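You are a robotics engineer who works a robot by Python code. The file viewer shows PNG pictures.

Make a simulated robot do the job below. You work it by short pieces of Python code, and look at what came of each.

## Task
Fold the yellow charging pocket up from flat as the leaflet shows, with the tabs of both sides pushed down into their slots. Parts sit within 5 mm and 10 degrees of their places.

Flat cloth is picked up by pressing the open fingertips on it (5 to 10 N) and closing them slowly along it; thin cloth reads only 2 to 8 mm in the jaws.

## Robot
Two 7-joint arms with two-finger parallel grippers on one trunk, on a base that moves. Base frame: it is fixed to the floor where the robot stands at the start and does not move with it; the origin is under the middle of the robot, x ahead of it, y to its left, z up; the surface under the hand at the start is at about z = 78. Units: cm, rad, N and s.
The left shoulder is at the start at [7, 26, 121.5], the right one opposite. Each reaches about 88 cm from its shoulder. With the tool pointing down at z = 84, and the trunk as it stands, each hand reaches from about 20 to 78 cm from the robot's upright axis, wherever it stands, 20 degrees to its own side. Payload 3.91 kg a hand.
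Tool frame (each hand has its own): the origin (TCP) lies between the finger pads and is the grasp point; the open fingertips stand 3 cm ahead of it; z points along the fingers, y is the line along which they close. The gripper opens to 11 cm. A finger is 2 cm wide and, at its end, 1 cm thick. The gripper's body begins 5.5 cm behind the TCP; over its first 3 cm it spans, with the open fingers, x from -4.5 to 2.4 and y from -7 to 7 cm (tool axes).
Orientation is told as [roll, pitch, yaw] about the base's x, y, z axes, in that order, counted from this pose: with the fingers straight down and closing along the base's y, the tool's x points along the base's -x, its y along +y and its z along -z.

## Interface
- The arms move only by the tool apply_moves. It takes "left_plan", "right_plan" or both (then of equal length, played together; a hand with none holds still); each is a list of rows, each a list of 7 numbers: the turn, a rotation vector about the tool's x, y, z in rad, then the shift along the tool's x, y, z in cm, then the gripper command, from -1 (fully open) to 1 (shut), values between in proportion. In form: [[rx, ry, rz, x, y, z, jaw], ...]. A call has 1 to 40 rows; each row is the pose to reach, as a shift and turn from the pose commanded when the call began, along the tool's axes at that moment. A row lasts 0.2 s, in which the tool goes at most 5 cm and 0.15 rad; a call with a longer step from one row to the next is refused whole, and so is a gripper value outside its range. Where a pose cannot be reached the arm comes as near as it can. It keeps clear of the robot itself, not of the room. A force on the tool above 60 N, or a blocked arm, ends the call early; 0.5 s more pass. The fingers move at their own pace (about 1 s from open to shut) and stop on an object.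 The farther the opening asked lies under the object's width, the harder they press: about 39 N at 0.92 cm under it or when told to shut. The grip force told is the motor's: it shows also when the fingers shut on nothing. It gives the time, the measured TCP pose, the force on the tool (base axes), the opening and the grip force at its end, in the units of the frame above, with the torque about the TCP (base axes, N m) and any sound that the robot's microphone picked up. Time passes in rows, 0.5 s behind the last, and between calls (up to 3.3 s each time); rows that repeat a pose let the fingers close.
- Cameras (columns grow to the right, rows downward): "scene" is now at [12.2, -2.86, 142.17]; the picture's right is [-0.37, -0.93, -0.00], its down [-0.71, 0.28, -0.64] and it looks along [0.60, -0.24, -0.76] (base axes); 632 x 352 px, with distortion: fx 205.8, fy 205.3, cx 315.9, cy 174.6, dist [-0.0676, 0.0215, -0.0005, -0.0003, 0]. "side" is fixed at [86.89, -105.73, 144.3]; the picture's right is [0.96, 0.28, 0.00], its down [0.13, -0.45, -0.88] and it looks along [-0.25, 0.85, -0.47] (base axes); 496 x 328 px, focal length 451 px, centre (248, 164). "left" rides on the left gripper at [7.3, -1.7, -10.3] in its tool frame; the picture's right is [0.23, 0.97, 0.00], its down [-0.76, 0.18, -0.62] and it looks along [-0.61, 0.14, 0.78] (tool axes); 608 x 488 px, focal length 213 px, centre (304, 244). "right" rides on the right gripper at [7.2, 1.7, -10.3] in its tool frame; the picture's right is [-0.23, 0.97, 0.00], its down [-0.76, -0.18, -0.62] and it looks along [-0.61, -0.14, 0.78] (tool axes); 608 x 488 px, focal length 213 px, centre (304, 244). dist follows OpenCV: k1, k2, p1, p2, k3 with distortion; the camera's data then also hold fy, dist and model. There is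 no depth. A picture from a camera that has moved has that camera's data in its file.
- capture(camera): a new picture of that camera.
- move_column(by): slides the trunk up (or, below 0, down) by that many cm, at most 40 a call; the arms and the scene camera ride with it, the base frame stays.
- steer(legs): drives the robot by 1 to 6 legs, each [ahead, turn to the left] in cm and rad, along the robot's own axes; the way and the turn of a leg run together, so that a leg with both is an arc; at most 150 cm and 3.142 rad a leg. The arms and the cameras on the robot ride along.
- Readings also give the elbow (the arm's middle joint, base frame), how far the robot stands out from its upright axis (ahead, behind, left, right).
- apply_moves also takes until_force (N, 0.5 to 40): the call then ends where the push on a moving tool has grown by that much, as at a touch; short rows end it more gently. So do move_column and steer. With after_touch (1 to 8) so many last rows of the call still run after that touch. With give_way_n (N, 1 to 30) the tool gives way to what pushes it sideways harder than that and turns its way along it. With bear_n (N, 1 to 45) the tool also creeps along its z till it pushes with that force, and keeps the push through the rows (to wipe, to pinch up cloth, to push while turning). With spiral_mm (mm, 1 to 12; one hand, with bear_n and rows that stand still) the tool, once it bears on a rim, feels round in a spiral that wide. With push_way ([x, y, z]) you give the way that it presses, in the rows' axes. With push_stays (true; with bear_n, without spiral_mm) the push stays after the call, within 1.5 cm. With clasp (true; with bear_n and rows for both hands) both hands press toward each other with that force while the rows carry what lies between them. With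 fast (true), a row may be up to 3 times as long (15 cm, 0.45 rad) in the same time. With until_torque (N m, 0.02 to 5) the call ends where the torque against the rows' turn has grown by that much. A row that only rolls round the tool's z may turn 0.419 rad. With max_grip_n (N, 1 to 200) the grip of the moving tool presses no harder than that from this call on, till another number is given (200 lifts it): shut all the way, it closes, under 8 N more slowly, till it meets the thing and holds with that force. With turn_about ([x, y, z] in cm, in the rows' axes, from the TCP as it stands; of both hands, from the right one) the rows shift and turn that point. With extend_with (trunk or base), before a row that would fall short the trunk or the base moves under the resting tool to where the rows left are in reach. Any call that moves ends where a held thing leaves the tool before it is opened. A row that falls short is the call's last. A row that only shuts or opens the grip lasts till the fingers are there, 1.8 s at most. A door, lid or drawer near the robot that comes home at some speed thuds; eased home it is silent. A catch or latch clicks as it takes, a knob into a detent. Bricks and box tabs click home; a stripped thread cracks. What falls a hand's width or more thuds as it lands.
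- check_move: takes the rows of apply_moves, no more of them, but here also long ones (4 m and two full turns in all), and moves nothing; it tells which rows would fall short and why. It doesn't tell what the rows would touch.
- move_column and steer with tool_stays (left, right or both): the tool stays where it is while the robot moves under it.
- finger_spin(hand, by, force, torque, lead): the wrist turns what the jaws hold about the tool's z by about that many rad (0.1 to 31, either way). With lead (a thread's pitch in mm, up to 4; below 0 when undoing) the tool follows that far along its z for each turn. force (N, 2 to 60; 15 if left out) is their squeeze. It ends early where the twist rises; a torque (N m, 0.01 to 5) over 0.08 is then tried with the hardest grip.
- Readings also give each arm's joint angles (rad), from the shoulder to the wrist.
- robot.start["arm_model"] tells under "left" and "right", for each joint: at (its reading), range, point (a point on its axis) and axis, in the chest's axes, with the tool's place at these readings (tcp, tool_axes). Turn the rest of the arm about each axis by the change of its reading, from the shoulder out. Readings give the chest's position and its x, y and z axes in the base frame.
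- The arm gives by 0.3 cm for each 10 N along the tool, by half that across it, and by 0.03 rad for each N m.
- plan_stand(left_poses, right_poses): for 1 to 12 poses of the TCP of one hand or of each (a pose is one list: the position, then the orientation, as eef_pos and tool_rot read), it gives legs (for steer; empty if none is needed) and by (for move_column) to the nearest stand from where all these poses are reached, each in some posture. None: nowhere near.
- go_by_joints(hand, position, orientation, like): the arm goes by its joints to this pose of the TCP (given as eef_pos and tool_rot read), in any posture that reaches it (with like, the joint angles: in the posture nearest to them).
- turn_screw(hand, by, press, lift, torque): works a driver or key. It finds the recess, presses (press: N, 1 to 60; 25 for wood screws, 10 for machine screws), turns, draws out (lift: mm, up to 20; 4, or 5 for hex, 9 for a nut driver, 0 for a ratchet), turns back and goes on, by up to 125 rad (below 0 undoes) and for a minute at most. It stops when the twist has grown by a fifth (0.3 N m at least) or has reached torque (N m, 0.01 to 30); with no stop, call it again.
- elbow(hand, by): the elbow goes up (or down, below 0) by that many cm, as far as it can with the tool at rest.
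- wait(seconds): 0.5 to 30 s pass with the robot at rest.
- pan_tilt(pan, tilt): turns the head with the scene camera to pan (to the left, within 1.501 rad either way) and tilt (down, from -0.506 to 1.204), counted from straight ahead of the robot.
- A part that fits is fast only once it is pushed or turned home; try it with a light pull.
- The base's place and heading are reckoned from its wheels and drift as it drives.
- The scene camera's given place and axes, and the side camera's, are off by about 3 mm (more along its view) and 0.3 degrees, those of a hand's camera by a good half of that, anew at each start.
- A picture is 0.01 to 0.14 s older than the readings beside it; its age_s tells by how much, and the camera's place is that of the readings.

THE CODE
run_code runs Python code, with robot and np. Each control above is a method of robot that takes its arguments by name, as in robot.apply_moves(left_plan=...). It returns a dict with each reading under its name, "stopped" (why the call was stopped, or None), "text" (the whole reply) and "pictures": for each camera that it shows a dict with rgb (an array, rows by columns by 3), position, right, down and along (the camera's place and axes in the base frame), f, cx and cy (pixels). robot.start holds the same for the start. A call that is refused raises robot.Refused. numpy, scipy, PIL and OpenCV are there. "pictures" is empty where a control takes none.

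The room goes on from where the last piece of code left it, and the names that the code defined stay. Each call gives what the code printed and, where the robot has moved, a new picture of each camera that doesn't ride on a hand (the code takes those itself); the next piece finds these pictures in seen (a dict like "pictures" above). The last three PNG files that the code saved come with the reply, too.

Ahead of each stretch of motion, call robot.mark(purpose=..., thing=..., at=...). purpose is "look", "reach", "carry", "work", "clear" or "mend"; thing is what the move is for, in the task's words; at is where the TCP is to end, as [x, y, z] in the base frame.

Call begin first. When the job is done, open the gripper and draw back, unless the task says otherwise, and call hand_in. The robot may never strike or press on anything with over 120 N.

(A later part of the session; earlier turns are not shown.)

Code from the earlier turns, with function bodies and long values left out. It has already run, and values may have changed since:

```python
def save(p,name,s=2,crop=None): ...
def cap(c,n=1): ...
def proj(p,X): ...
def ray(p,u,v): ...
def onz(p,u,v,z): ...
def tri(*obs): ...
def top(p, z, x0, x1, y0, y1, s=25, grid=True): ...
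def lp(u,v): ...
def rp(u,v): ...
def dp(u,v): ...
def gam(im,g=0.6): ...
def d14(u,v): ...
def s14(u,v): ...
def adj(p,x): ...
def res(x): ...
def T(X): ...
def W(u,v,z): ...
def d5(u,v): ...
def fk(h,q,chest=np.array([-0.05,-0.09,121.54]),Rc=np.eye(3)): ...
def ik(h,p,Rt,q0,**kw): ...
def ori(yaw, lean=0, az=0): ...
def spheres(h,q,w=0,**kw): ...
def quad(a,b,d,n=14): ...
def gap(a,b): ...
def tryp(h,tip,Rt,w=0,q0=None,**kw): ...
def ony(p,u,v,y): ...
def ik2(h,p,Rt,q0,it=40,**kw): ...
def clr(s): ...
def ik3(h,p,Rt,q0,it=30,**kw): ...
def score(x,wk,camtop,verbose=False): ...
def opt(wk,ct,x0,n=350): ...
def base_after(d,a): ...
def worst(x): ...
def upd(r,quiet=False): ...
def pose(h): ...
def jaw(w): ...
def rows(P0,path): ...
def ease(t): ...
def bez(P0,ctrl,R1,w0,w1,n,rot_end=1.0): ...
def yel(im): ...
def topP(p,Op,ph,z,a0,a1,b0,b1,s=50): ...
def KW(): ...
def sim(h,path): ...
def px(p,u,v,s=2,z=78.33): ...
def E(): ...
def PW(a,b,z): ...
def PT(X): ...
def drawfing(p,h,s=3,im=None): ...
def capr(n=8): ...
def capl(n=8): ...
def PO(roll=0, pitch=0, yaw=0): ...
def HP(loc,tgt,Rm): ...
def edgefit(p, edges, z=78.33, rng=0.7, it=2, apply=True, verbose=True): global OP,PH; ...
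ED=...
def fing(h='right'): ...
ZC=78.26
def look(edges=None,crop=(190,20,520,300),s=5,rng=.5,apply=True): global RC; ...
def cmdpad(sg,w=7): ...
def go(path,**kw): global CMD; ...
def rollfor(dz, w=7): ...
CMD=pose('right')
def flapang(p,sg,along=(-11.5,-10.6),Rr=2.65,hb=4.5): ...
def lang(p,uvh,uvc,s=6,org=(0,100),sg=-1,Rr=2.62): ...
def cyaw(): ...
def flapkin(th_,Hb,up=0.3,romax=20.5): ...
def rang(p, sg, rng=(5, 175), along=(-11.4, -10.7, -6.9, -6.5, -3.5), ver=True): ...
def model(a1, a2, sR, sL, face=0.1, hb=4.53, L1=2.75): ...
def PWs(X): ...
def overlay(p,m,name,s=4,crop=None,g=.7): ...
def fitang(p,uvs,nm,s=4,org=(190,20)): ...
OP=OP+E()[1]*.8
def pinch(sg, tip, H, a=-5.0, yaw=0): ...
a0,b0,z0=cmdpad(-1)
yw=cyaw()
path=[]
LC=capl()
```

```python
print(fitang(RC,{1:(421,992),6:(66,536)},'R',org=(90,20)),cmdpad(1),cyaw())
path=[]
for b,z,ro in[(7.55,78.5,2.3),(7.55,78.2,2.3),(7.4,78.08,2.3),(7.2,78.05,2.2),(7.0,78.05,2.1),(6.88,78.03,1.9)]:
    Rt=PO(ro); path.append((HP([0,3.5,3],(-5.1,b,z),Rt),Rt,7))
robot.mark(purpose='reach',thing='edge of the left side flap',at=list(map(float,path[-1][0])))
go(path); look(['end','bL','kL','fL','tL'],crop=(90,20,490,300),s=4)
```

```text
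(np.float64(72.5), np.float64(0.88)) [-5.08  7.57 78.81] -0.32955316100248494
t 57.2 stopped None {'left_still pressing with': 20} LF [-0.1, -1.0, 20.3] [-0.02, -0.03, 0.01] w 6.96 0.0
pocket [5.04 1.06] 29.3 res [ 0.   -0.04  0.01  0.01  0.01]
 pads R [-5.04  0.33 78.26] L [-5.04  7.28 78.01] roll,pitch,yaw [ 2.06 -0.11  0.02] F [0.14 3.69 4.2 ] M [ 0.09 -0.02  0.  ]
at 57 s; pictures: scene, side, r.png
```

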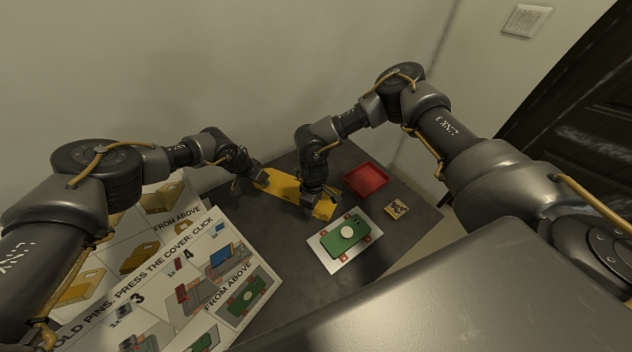

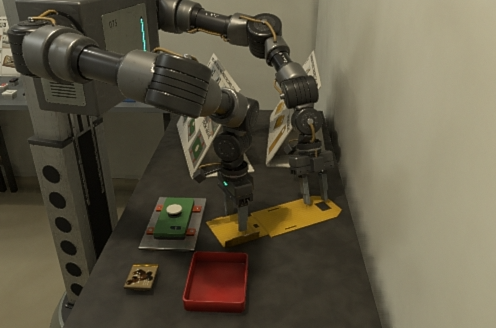

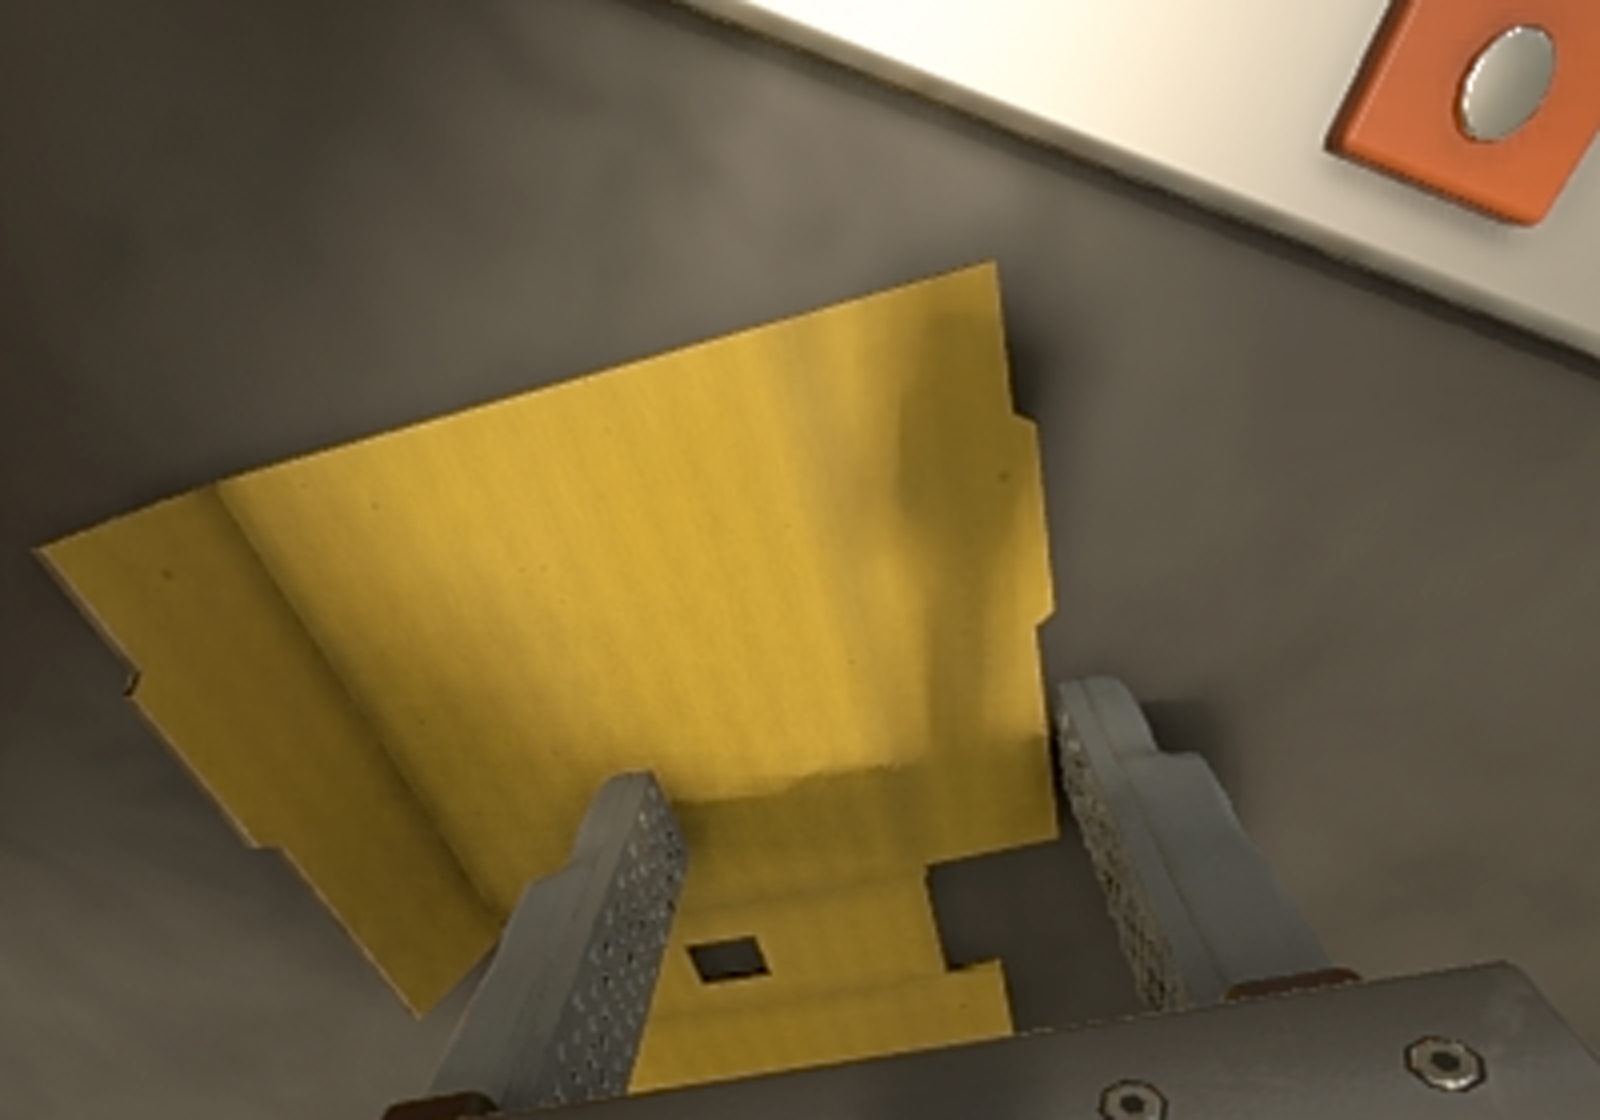

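```python
H=PT(CMD[0]+CMD[1]@np.array([0,-4.12,3])); yaw0=cyaw(); print(H,yaw0)
path=[]
for db,dz,ro,wc in[(-.1,0,1.9,7),(-.15,-.08,1.8,7),(-.16,-.3,1.6,7),(-.17,-.52,1.35,5.2),(-.18,-.62,1.2,5.2),(-.19,-.66,1.15,5.2)]:
    Rt=PO(ro,0,yaw0); path.append((HP([0,-4.12,3],(H[0],H[1]+db,H[2]+dz),Rt),Rt,wc))
robot.mark(purpose='work',thing='fold the left side flap up',at=list(map(float,path[-1][0])))
go(path,max_grip_n=10); look(['end','bL','kL','fL','tL'],crop=(190,120,440,300),s=6)
```

```text
[-5.13 -0.49 78.28] -0.22342464732137746
t 58.7 stopped None {'left_still pressing with': 20} LF [0.5, -0.8, 21.0] [-0.1, -0.03, 0.09] w 6.84 7.5
pocket [5.12 0.96] 29.63 res [-0.   -0.02  0.02 -0.01  0.  ]
 pads R [-5.02  0.4  78.27] L [-4.98  7.23 78.05] roll,pitch,yaw [ 1.89  0.   -0.32] F [-1.69  4.33 18.2 ] M [-0.18  0.07 -0.04]
at 59 s; pictures: scene, side, r.png
```

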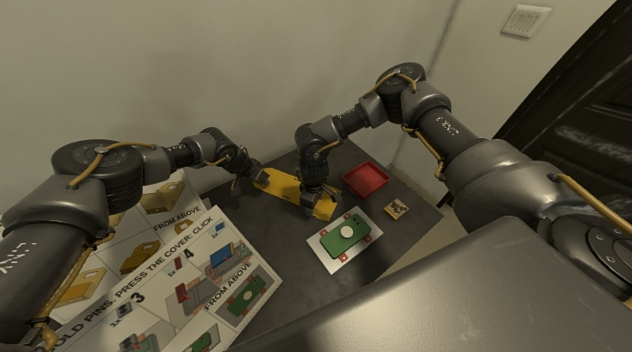

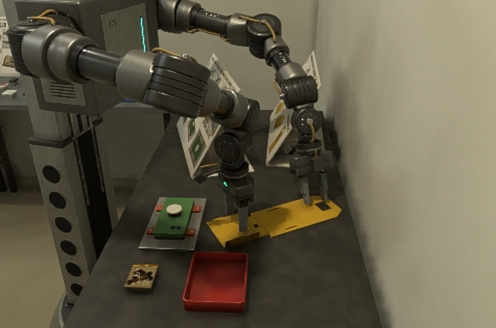

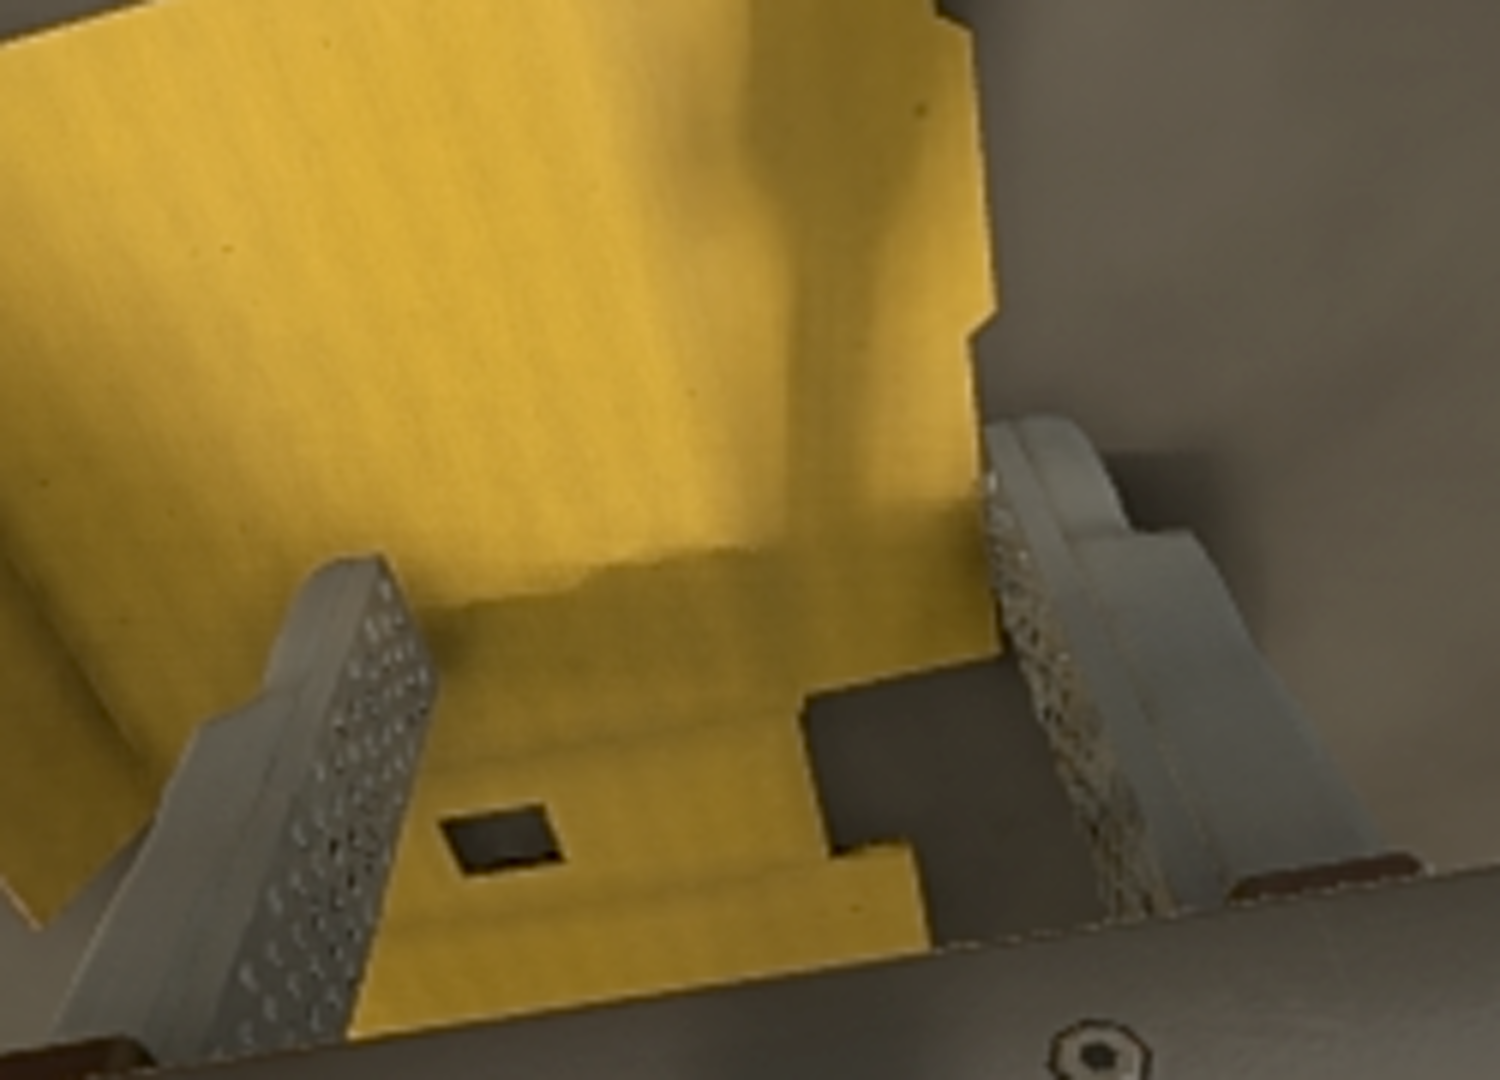

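```python
H=PT(CMD[0]+CMD[1]@np.array([0,-3.42-.65,3])); yaw0=cyaw(); print(H,yaw0)
path=[]
for k,th_ in enumerate((0,2,5,10,16,23,30,37,44,50,54)):
    ro,w=flapkin(th_,.45,0); Rt=PO(-ro,0,yaw0); path.append((HP([0,-w/2-.65,3],(H[0],H[1]-.03*min(k+1,2),H[2]-.03),Rt),Rt,5.2)); print(round(ro,1),round(w,2),end='; ')
robot.mark(purpose='work',thing='fold the left side flap up',at=list(map(float,path[-1][0])))
go(path,max_grip_n=12); look(['end','bL','kL'],crop=(90,20,490,300),s=4,apply=False)
```

```text
[-5.16 -0.48 77.62] -0.5596367945933219
-0.5 6.82; 0.2 6.82; 1.2 6.81; 2.9 6.79; 5.0 6.75; 7.3 6.67; 9.7 6.58; 12.0 6.45; 14.3 6.31; 16.2 6.16; 17.4 6.06; t 61.4 stopped None {'left_still pressing with': 20} LF [-0.2, -0.9, 21.7] [-0.03, 0.0, 0.07] w 5.15 0.0
pocket [5.09 0.99] 29.97 res [ 0.   -0.03  0.02]
 pads R [-5.07  0.38 78.44] L [-5.03  5.31 79.93] roll,pitch,yaw [-16.79  -0.11  -0.49] F [ 0.59 -0.69 16.  ] M [-0.4  -0.01  0.08]
at 61 s; pictures: scene, side, r.png
```

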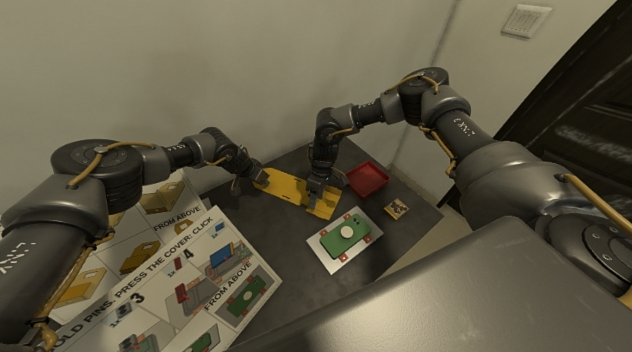

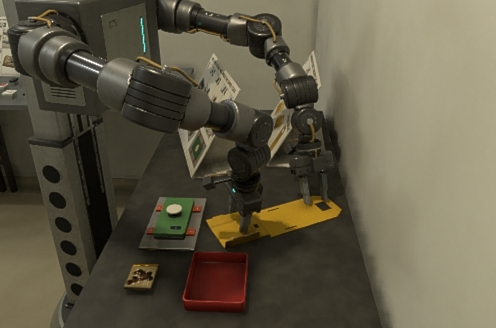

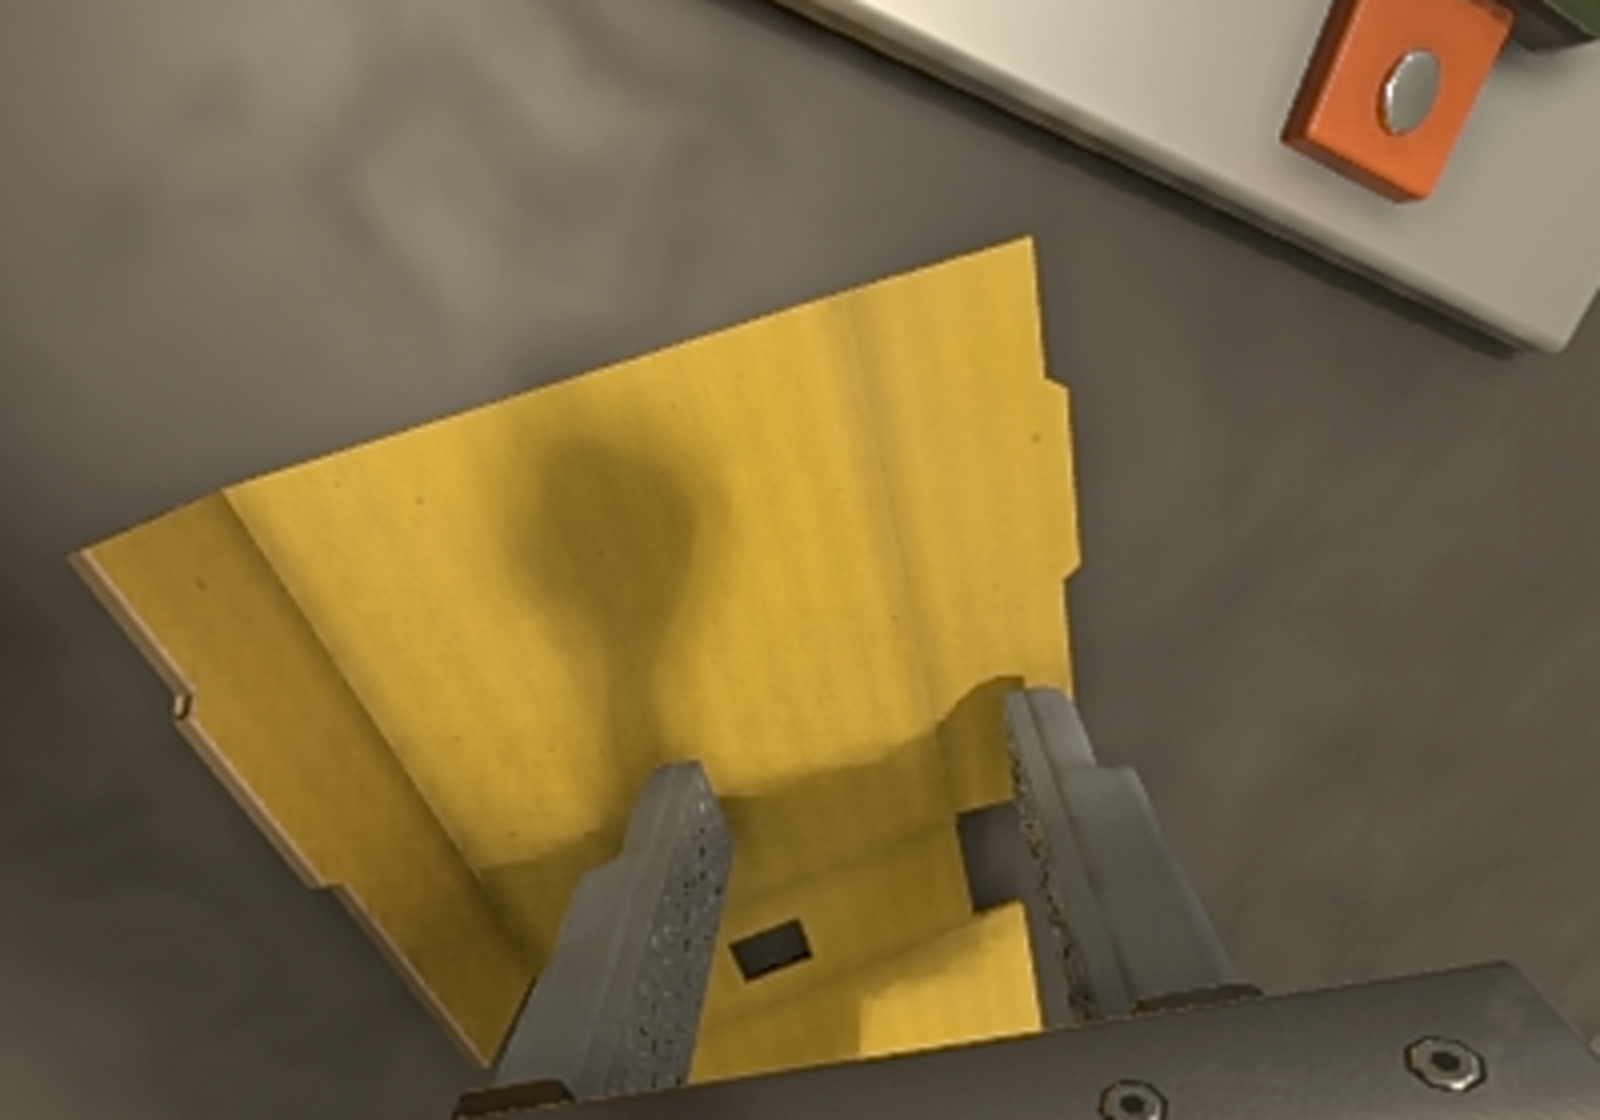

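```python
def model(a1,a2,sR,sL,face=0.1,hb=4.5,L1=2.8,f1=0.1):
    a1,a2,sR,sL=np.radians([a1,a2,sR,sL]); z=ZC-.1; Yv=np.array([0,1.,0])
    d1=np.array([-np.cos(a1),0,np.sin(a1)]);n1=np.array([np.sin(a1),0,np.cos(a1)]);a=a1+a2
    d2=np.array([-np.cos(a),0,np.sin(a)]);n2=np.array([np.sin(a),0,np.cos(a)])
    F1=np.array([f1,0,z]);F2=F1+L1*d1; out={}
    out['bottom']=np.array([F1+n1*face+Yv*4.5,F2+n1*face+Yv*4.5,F2+n1*face-Yv*4.5,F1+n1*face-Yv*4.5])
    out['front']=np.array([F2+n2*face+s*d2+Yv*b for s,b in[(0,hb),(9.1,hb),(9.1,-hb),(0,-hb)]])
    for nm,sg,s_ in(('R',-1,sR),('L',1,sL)):
        e=sg*Yv*np.cos(s_)+n2*np.sin(s_); n3=-sg*Yv*np.sin(s_)+n2*np.cos(s_)
        out[nm]=np.array([F2+sg*hb*Yv+s*d2+r_*e+n3*face for s,r_ in[(.13,0),(.27,2.62),(4.4,2.62),(4.6,2.92),(7.23,2.92),(7.43,2.62),(9.1,2.62),(9.1,0)]])
    out['back']=np.array([[12,5.64,ZC],[0.03,5.64,ZC],[0.03,-5.64,ZC],[12,-5.64,ZC]])
    for sg in(-1,1): out['slot%d'%sg]=np.array([[a_,sg*b,ZC] for a_,b in[(4.62,4.29),(7.87,4.29),(7.87,4.71),(4.62,4.71),(4.62,4.29)]])
    return out
edgefit(RC,[ED[k] for k in['end','bL','kL']],z=ZC,rng=.4)
print(fitang(RC,{6:(1031,235),5:(1045,377),4:(1068,388),3:(1080,564),2:(1064,581)},'L',org=(90,20)),fitang(RC,{6:(84,549),1:(490,1063)},'R',org=(90,20)))
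overlay(RC,model(0,0,72,0),'r2.png',4,(90,20,490,300))
```

```text
pocket [5.09 0.99] 29.97 res [ 0.   -0.03  0.02]
(np.float64(22.5), np.float64(0.28)) (np.float64(75.5), np.float64(1.0))
at 61 s; pictures: r2.png
```

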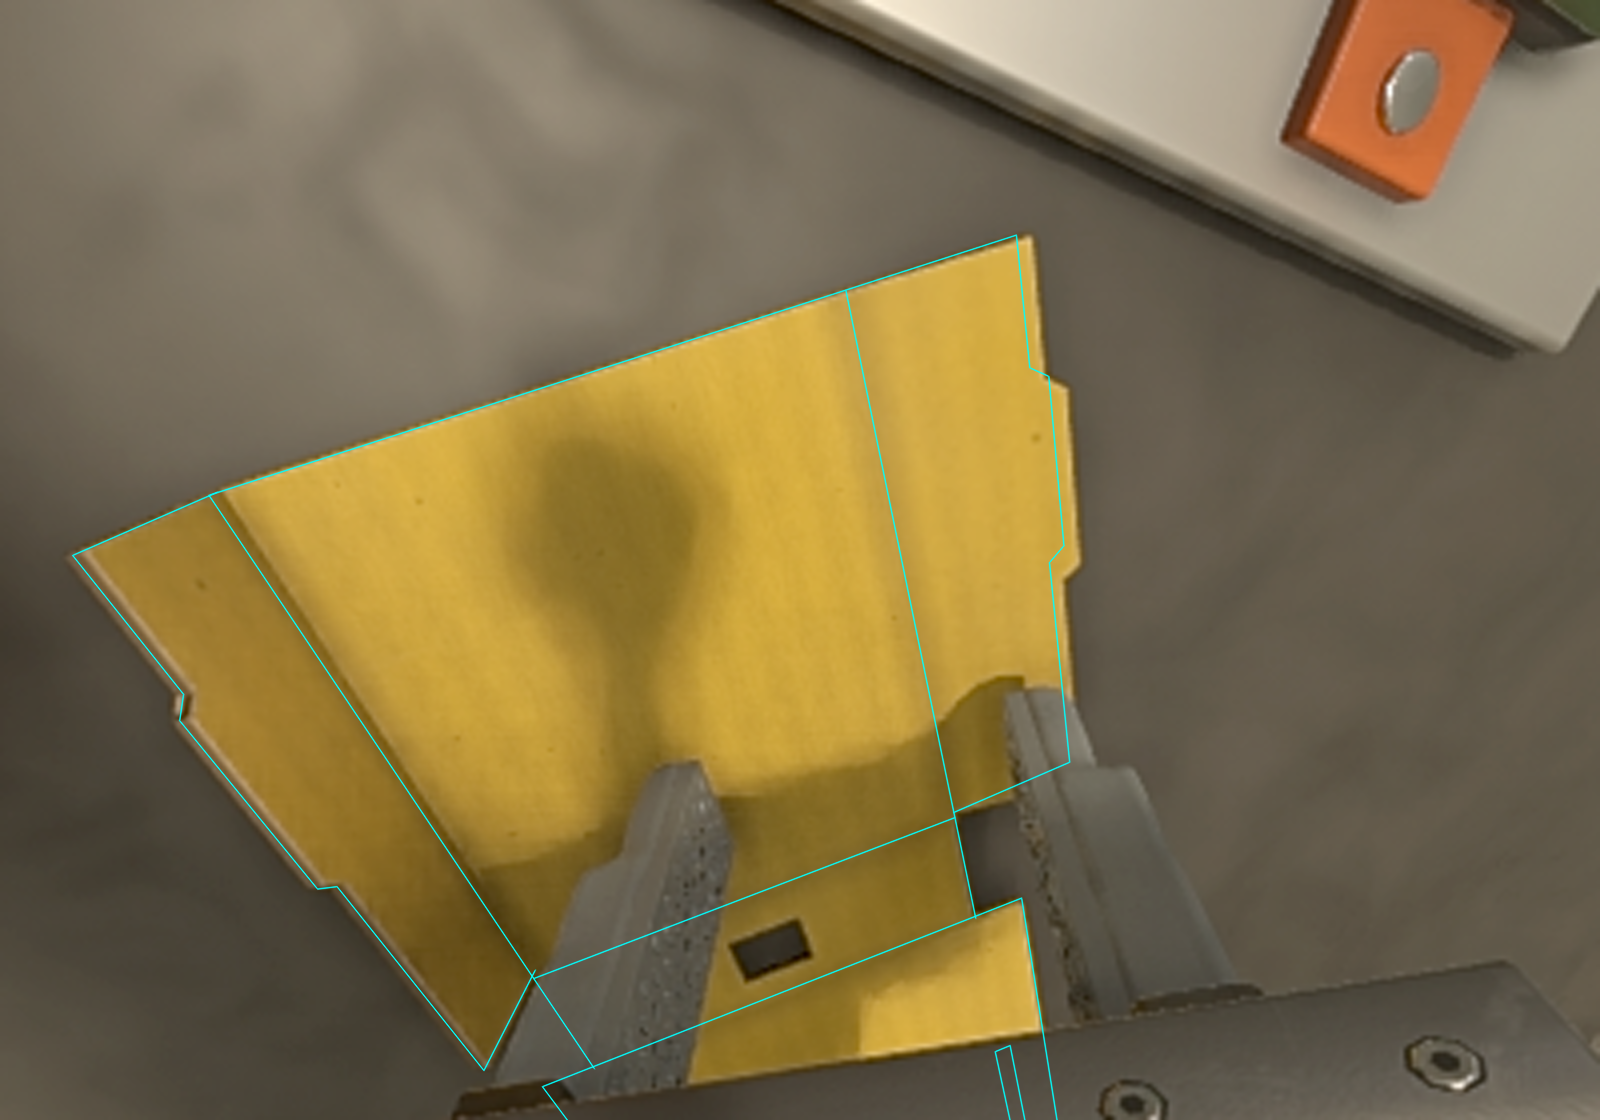

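```python
H=PT(CMD[0]+CMD[1]@np.array([0,-2.58-.65,3])); print(H,cyaw())
path=[]
for b,z,ro,wg,wc in[(H[1],78.2,-17,5.15,5.2),(0,78.65,-15,5.4,7),(.1,78.85,-11,6.3,7),(.1,78.8,-6,7,7),(0,78.6,-2.5,7,7),(-.15,78.42,-.7,7,7),(-.4,78.34,-.5,7,7),(-.6,78.3,-.5,7,7)]:
    Rt=PO(ro); path.append((HP([0,-wg/2-.65,3],(-5.1,b,z),Rt),Rt,wc))
robot.mark(purpose='mend',thing='edge of the left side flap',at=list(map(float,path[-1][0])))
go(path); look(['end','bL','kL'],crop=(90,20,490,300),s=4)
```

```text
[-5.14 -0.12 77.73] -0.8665442276521677
t 63.3 stopped None {'left_still pressing with': 20} LF [-1.2, -0.6, 19.9] [-0.04, -0.01, 0.23] w 6.93 0.0
pocket [5.2  0.91] 30.16 res [ 0.   -0.02  0.01]
 pads R [-5.23  0.5  78.3 ] L [-5.21  7.43 78.34] roll,pitch,yaw [-0.34  0.17 -0.21] F [-0.16  4.03  3.7 ] M [-0.1  -0.04  0.02]
at 63 s; pictures: scene, side, r.png
```

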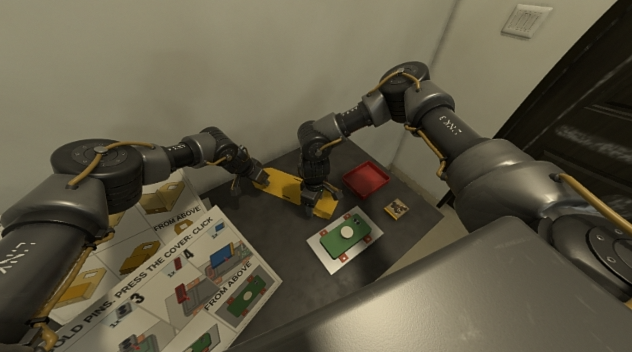

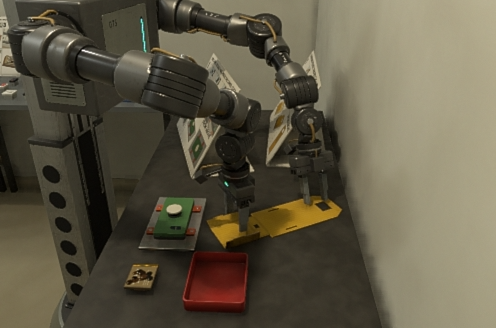

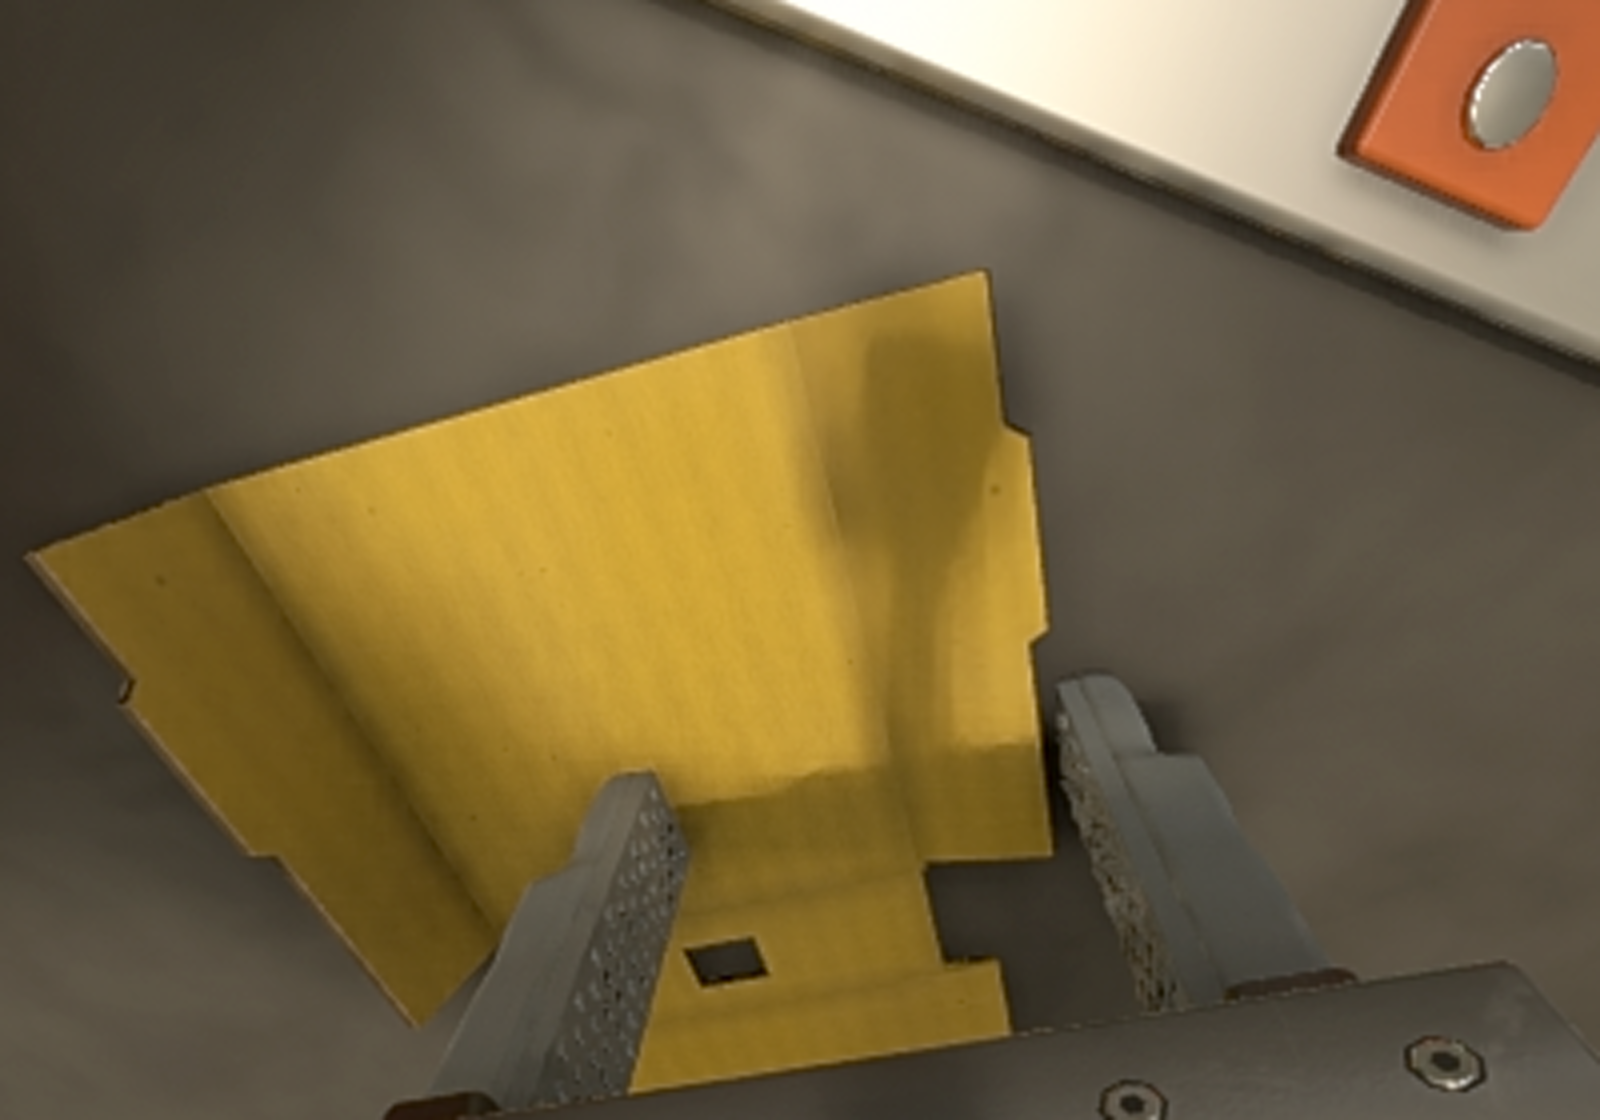

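```python
H=PT(CMD[0]+CMD[1]@np.array([0,-3.47-.65,3])); yaw0=cyaw(); print(H,yaw0)
Hb=H[1]+.1
path=[]
for w,hb_,z,ro in[(6.93,H[1]+.05,78.08,-.5),(6.85,Hb,77.85,-.7),(6.65,Hb,77.75,-.8),(6.58,Hb,77.73,-1.0)]:
    Rt=PO(ro,0,yaw0); path.append((HP([0,-w/2-.65,3],(H[0],hb_,z),Rt),Rt,5.3))
for th_,wc in((24,5.3),(29,5.3),(36,5.3),(44,5.3),(52,4.9),(60,4.9),(68,4.55),(76,4.55),(84,4.2),(92,4.2),(98,4.2),(101,4.2)):
    ro,w=flapkin(th_,.35,.75,17); Rt=PO(-ro-.3,0,yaw0); path.append((HP([0,-w/2-.65,3],(H[0],Hb,77.73+.1*ro/17),Rt),Rt,wc)); print(round(ro,1),round(w,2),end='; ')
robot.mark(purpose='work',thing='fold the left side flap up',at=list(map(float,path[-1][0])))
go(path,max_grip_n=10); look(['end','kL'],crop=(90,20,490,300),s=4,apply=False)
```

```text
[-5.16 -0.43 78.3 ] -0.19120044613931078
1.9 6.52; 3.5 6.45; 5.8 6.34; 8.3 6.17; 10.7 5.98; 12.9 5.75; 15.0 5.5; 16.9 5.23; 17 4.9; 17 4.56; 17 4.29; 17 4.16; t 66.7 stopped None {'left_still pressing with': 20} LF [0.2, -2.1, 20.2] [-0.07, -0.01, 0.16] w 4.42 0.1
pocket [5.25 0.74] 30.21 res [ 0. -0.]
 pads R [-5.15  0.44 78.46] L [-5.14  4.67 79.74] roll,pitch,yaw [-16.84  -0.06  -0.15] F [-1.03  5.   13.3 ] M [-0.05  0.03 -0.06]
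at 67 s; pictures: scene, side, r.png
```

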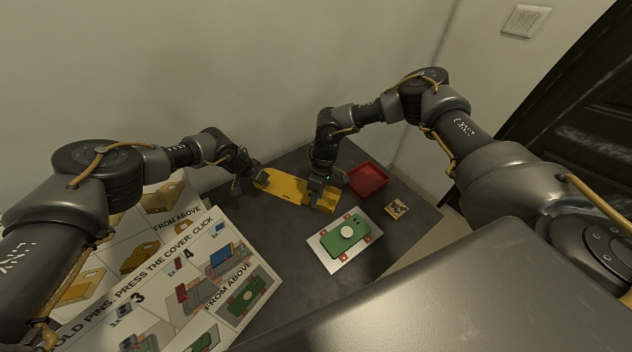

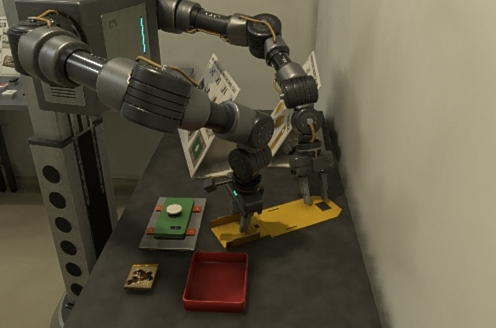

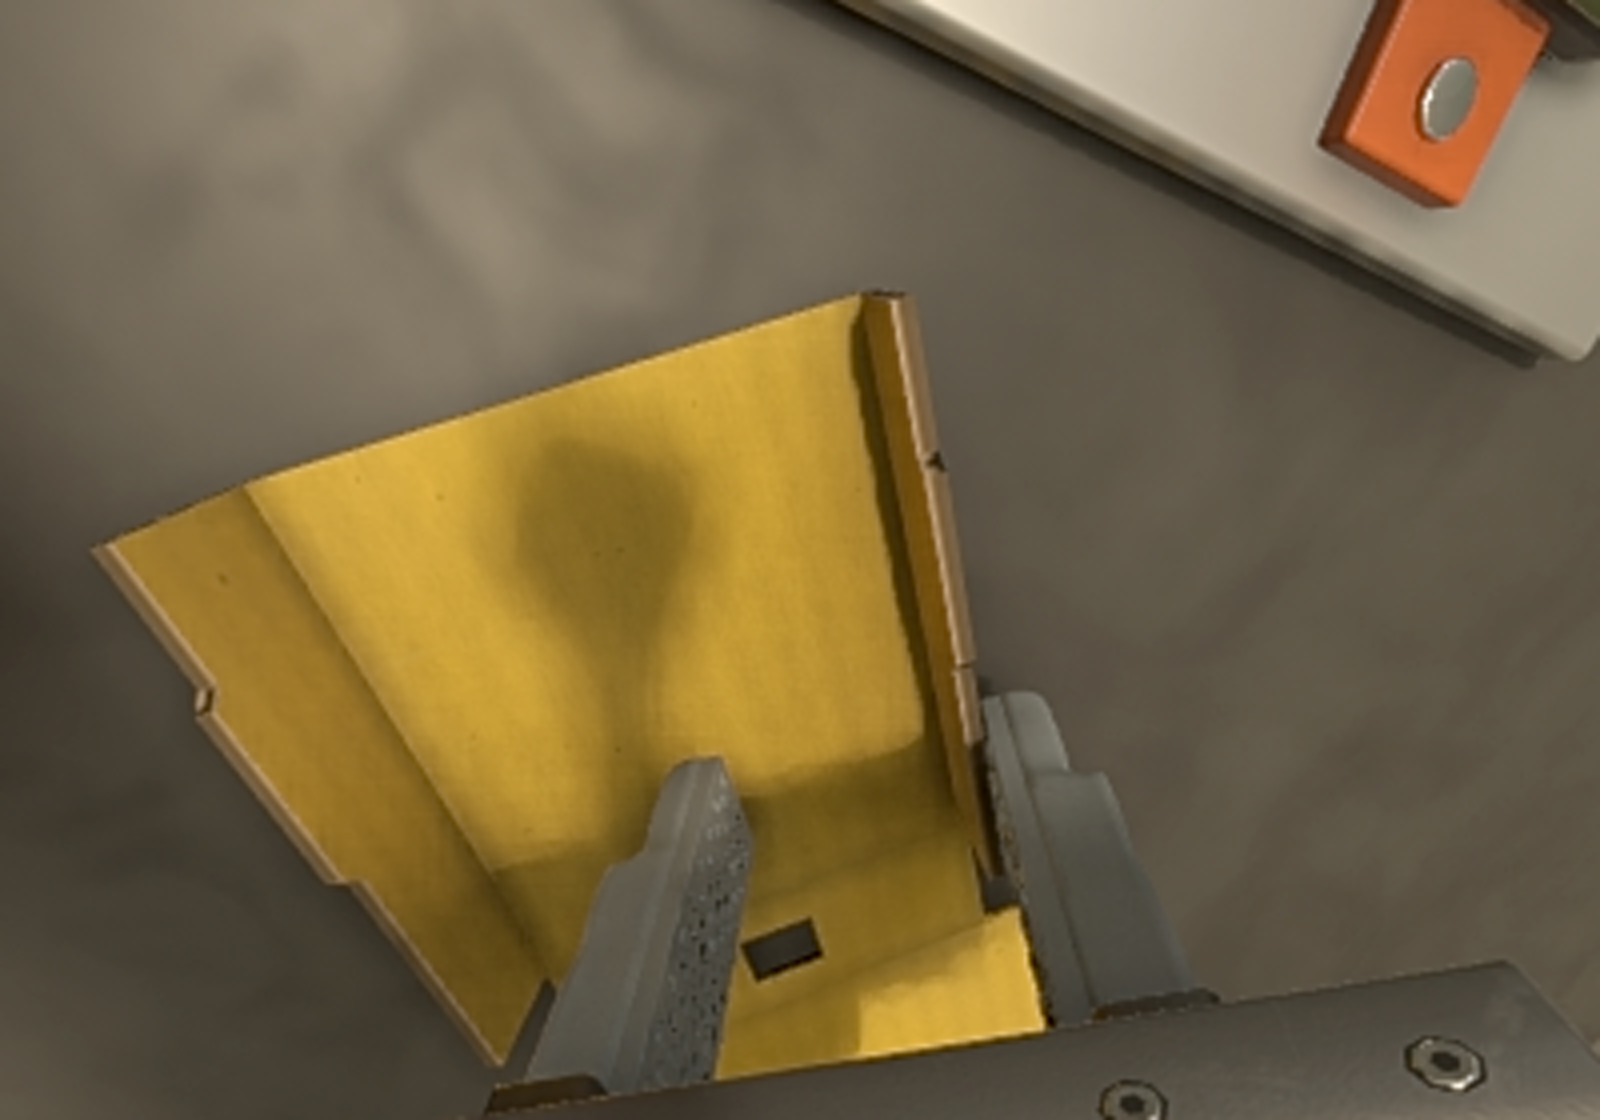

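```python
edgefit(RC,[ED[k] for k in['end','kL']],z=ZC,rng=.4)
H=PT(CMD[0]+CMD[1]@np.array([0,-2.21-.65,3])); yaw0=cyaw(); print(H,yaw0)
path=[]
for tb,tz,wc in[(4.45,79.78,3.8),(4.2,79.85,3.3),(3.8,79.85,2.95),(3.4,79.77,2.5),(3.0,79.58,2.1),(2.7,79.3,2.1),(2.5,79.05,2.1),(2.45,78.93,2.1)]:
    ro,w=pinch(1,(tb,tz),(-.3,78.24)); Rt=PO(ro-.3,0,yaw0); path.append((HP([0,-w/2-.65,3],(H[0],H[1]+.05,H[2]),Rt),Rt,wc)); print(round(ro,1),round(w,2),end='; ')
robot.mark(purpose='work',thing='crease the left side flap',at=list(map(float,path[-1][0])))
go(path); look(['end','kL'],crop=(90,20,490,300),s=4,apply=False); overlay(RC,model(0,0,74,160,-.1),'r.png',4,(90,20,490,300))
```

```text
pocket [5.25 0.74] 30.21 res [ 0. -0.]
[-5.12 -0.27 77.79] -0.23822712609338342
-18.0 4.34; -19.7 4.13; -21.4 3.75; -22.5 3.35; -22.1 2.91; -19.5 2.53; -16.1 2.26; -14.1 2.19; t 68.7 stopped None {'left_still pressing with': 20} LF [0.0, -1.0, 20.9] [-0.1, -0.06, 0.18] w 2.13 0.1
pocket [5.21 0.92] 29.85 res [-0.  0.]
 pads R [-5.08  0.49 78.36] L [-5.07  2.55 78.88] roll,pitch,yaw [-14.04   0.    -0.21] F [ 0.48  3.97 13.9 ] M [-0.02 -0.01  0.  ]
at 69 s; pictures: scene, side, r.png
```

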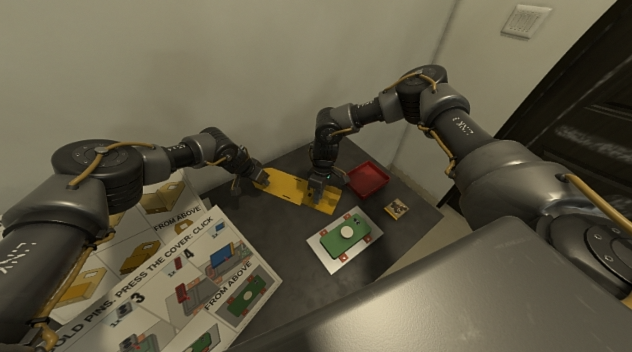

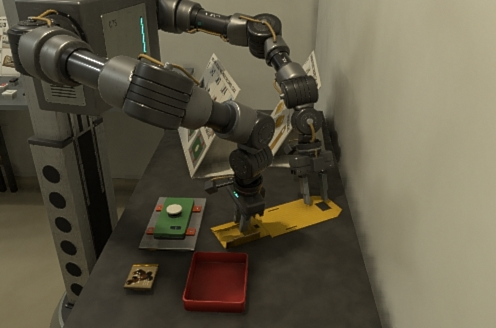

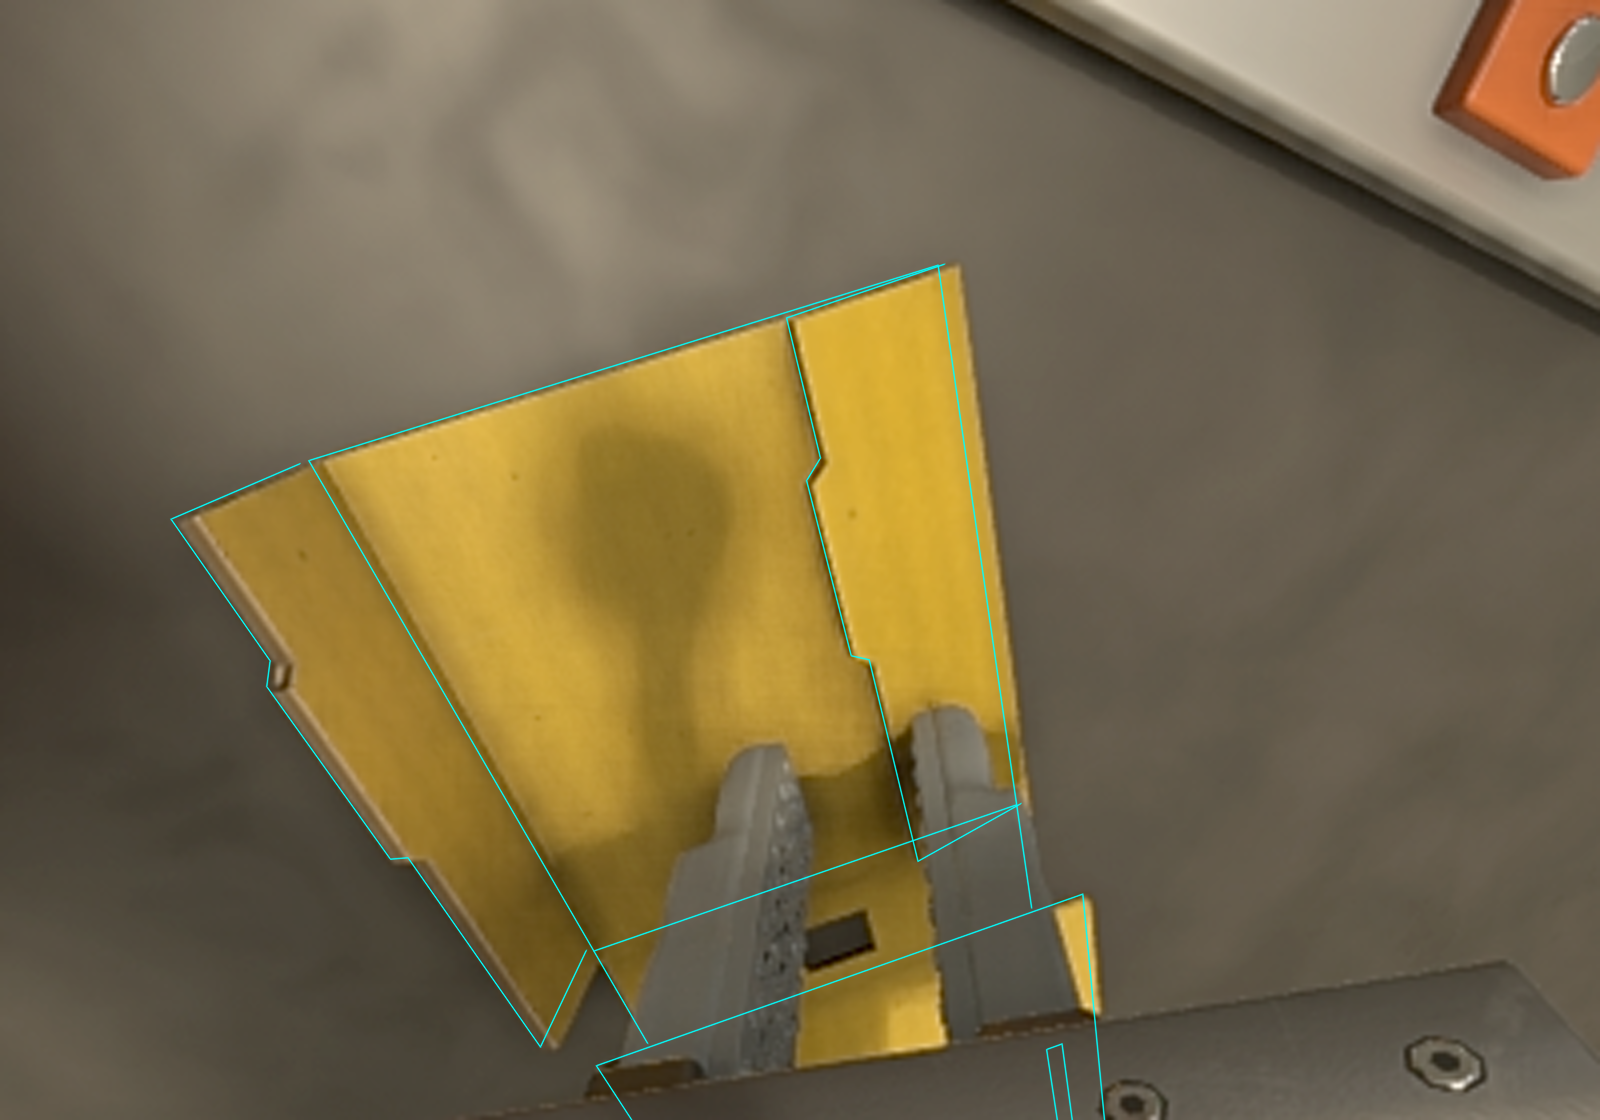

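```python
edgefit(RC,[ED[k] for k in['end','kL']],z=ZC,rng=.4)
print(PT(CMD[0]+CMD[1]@np.array([0,0,3])))
path=[]
for a,b,z,ro,pi,wc in[(-5.1,1.35,78.7,-13.7,0,2.1),(-5.15,1.35,79.6,-12,-.5,2.1),(-5.4,1.25,80.8,-9.5,-2,2.1),(-6,1.0,81.8,-7,-4.5,2.1),(-6.9,.7,82.3,-4.5,-7.5,11),(-7.9,.4,82.4,-2.5,-10,11),(-8.9,.2,82.35,-1,-12.3,11),(-9.8,.05,82.25,-.3,-14,11),(-10.5,0,82.1,0,-14.8,11),(-10.8,0,82,0,-15,11)]:
    Rt=PO(ro,pi); path.append((HP([0,0,3],(a,b,z),Rt),Rt,wc))
robot.mark(purpose='reach',thing="the pocket's front panel, by both side flaps",at=list(map(float,path[-1][0])))
go(path); ED.update(kR2=(.4,-5.62,4,-5.62)); look(['end','bL','bR'],crop=(140,60,490,300),s=5); overlay(RC,model(0,0,74,82),'r2.png',5,(140,60,490,300))
```

```text
pocket [5.21 0.92] 29.85 res [-0.  0.]
[-5.18  1.25 78.22]
t 70.9 stopped None {'left_still pressing with': 20} LF [-1.6, 0.1, 21.1] [-0.02, -0.02, 0.17] w 10.97 0.0
pocket [5.44 0.94] 30.09 res [-0.    0.01  0.  ]
 pads R [-11.1   -5.44  81.84] L [-11.09   5.53  81.84] roll,pitch,yaw [ -0.   -14.9   -0.09] F [ 1.06 -0.05  0.4 ] M [-0.02 -0.01  0.01]
at 71 s; pictures: scene, side, r.png, r2.png
```

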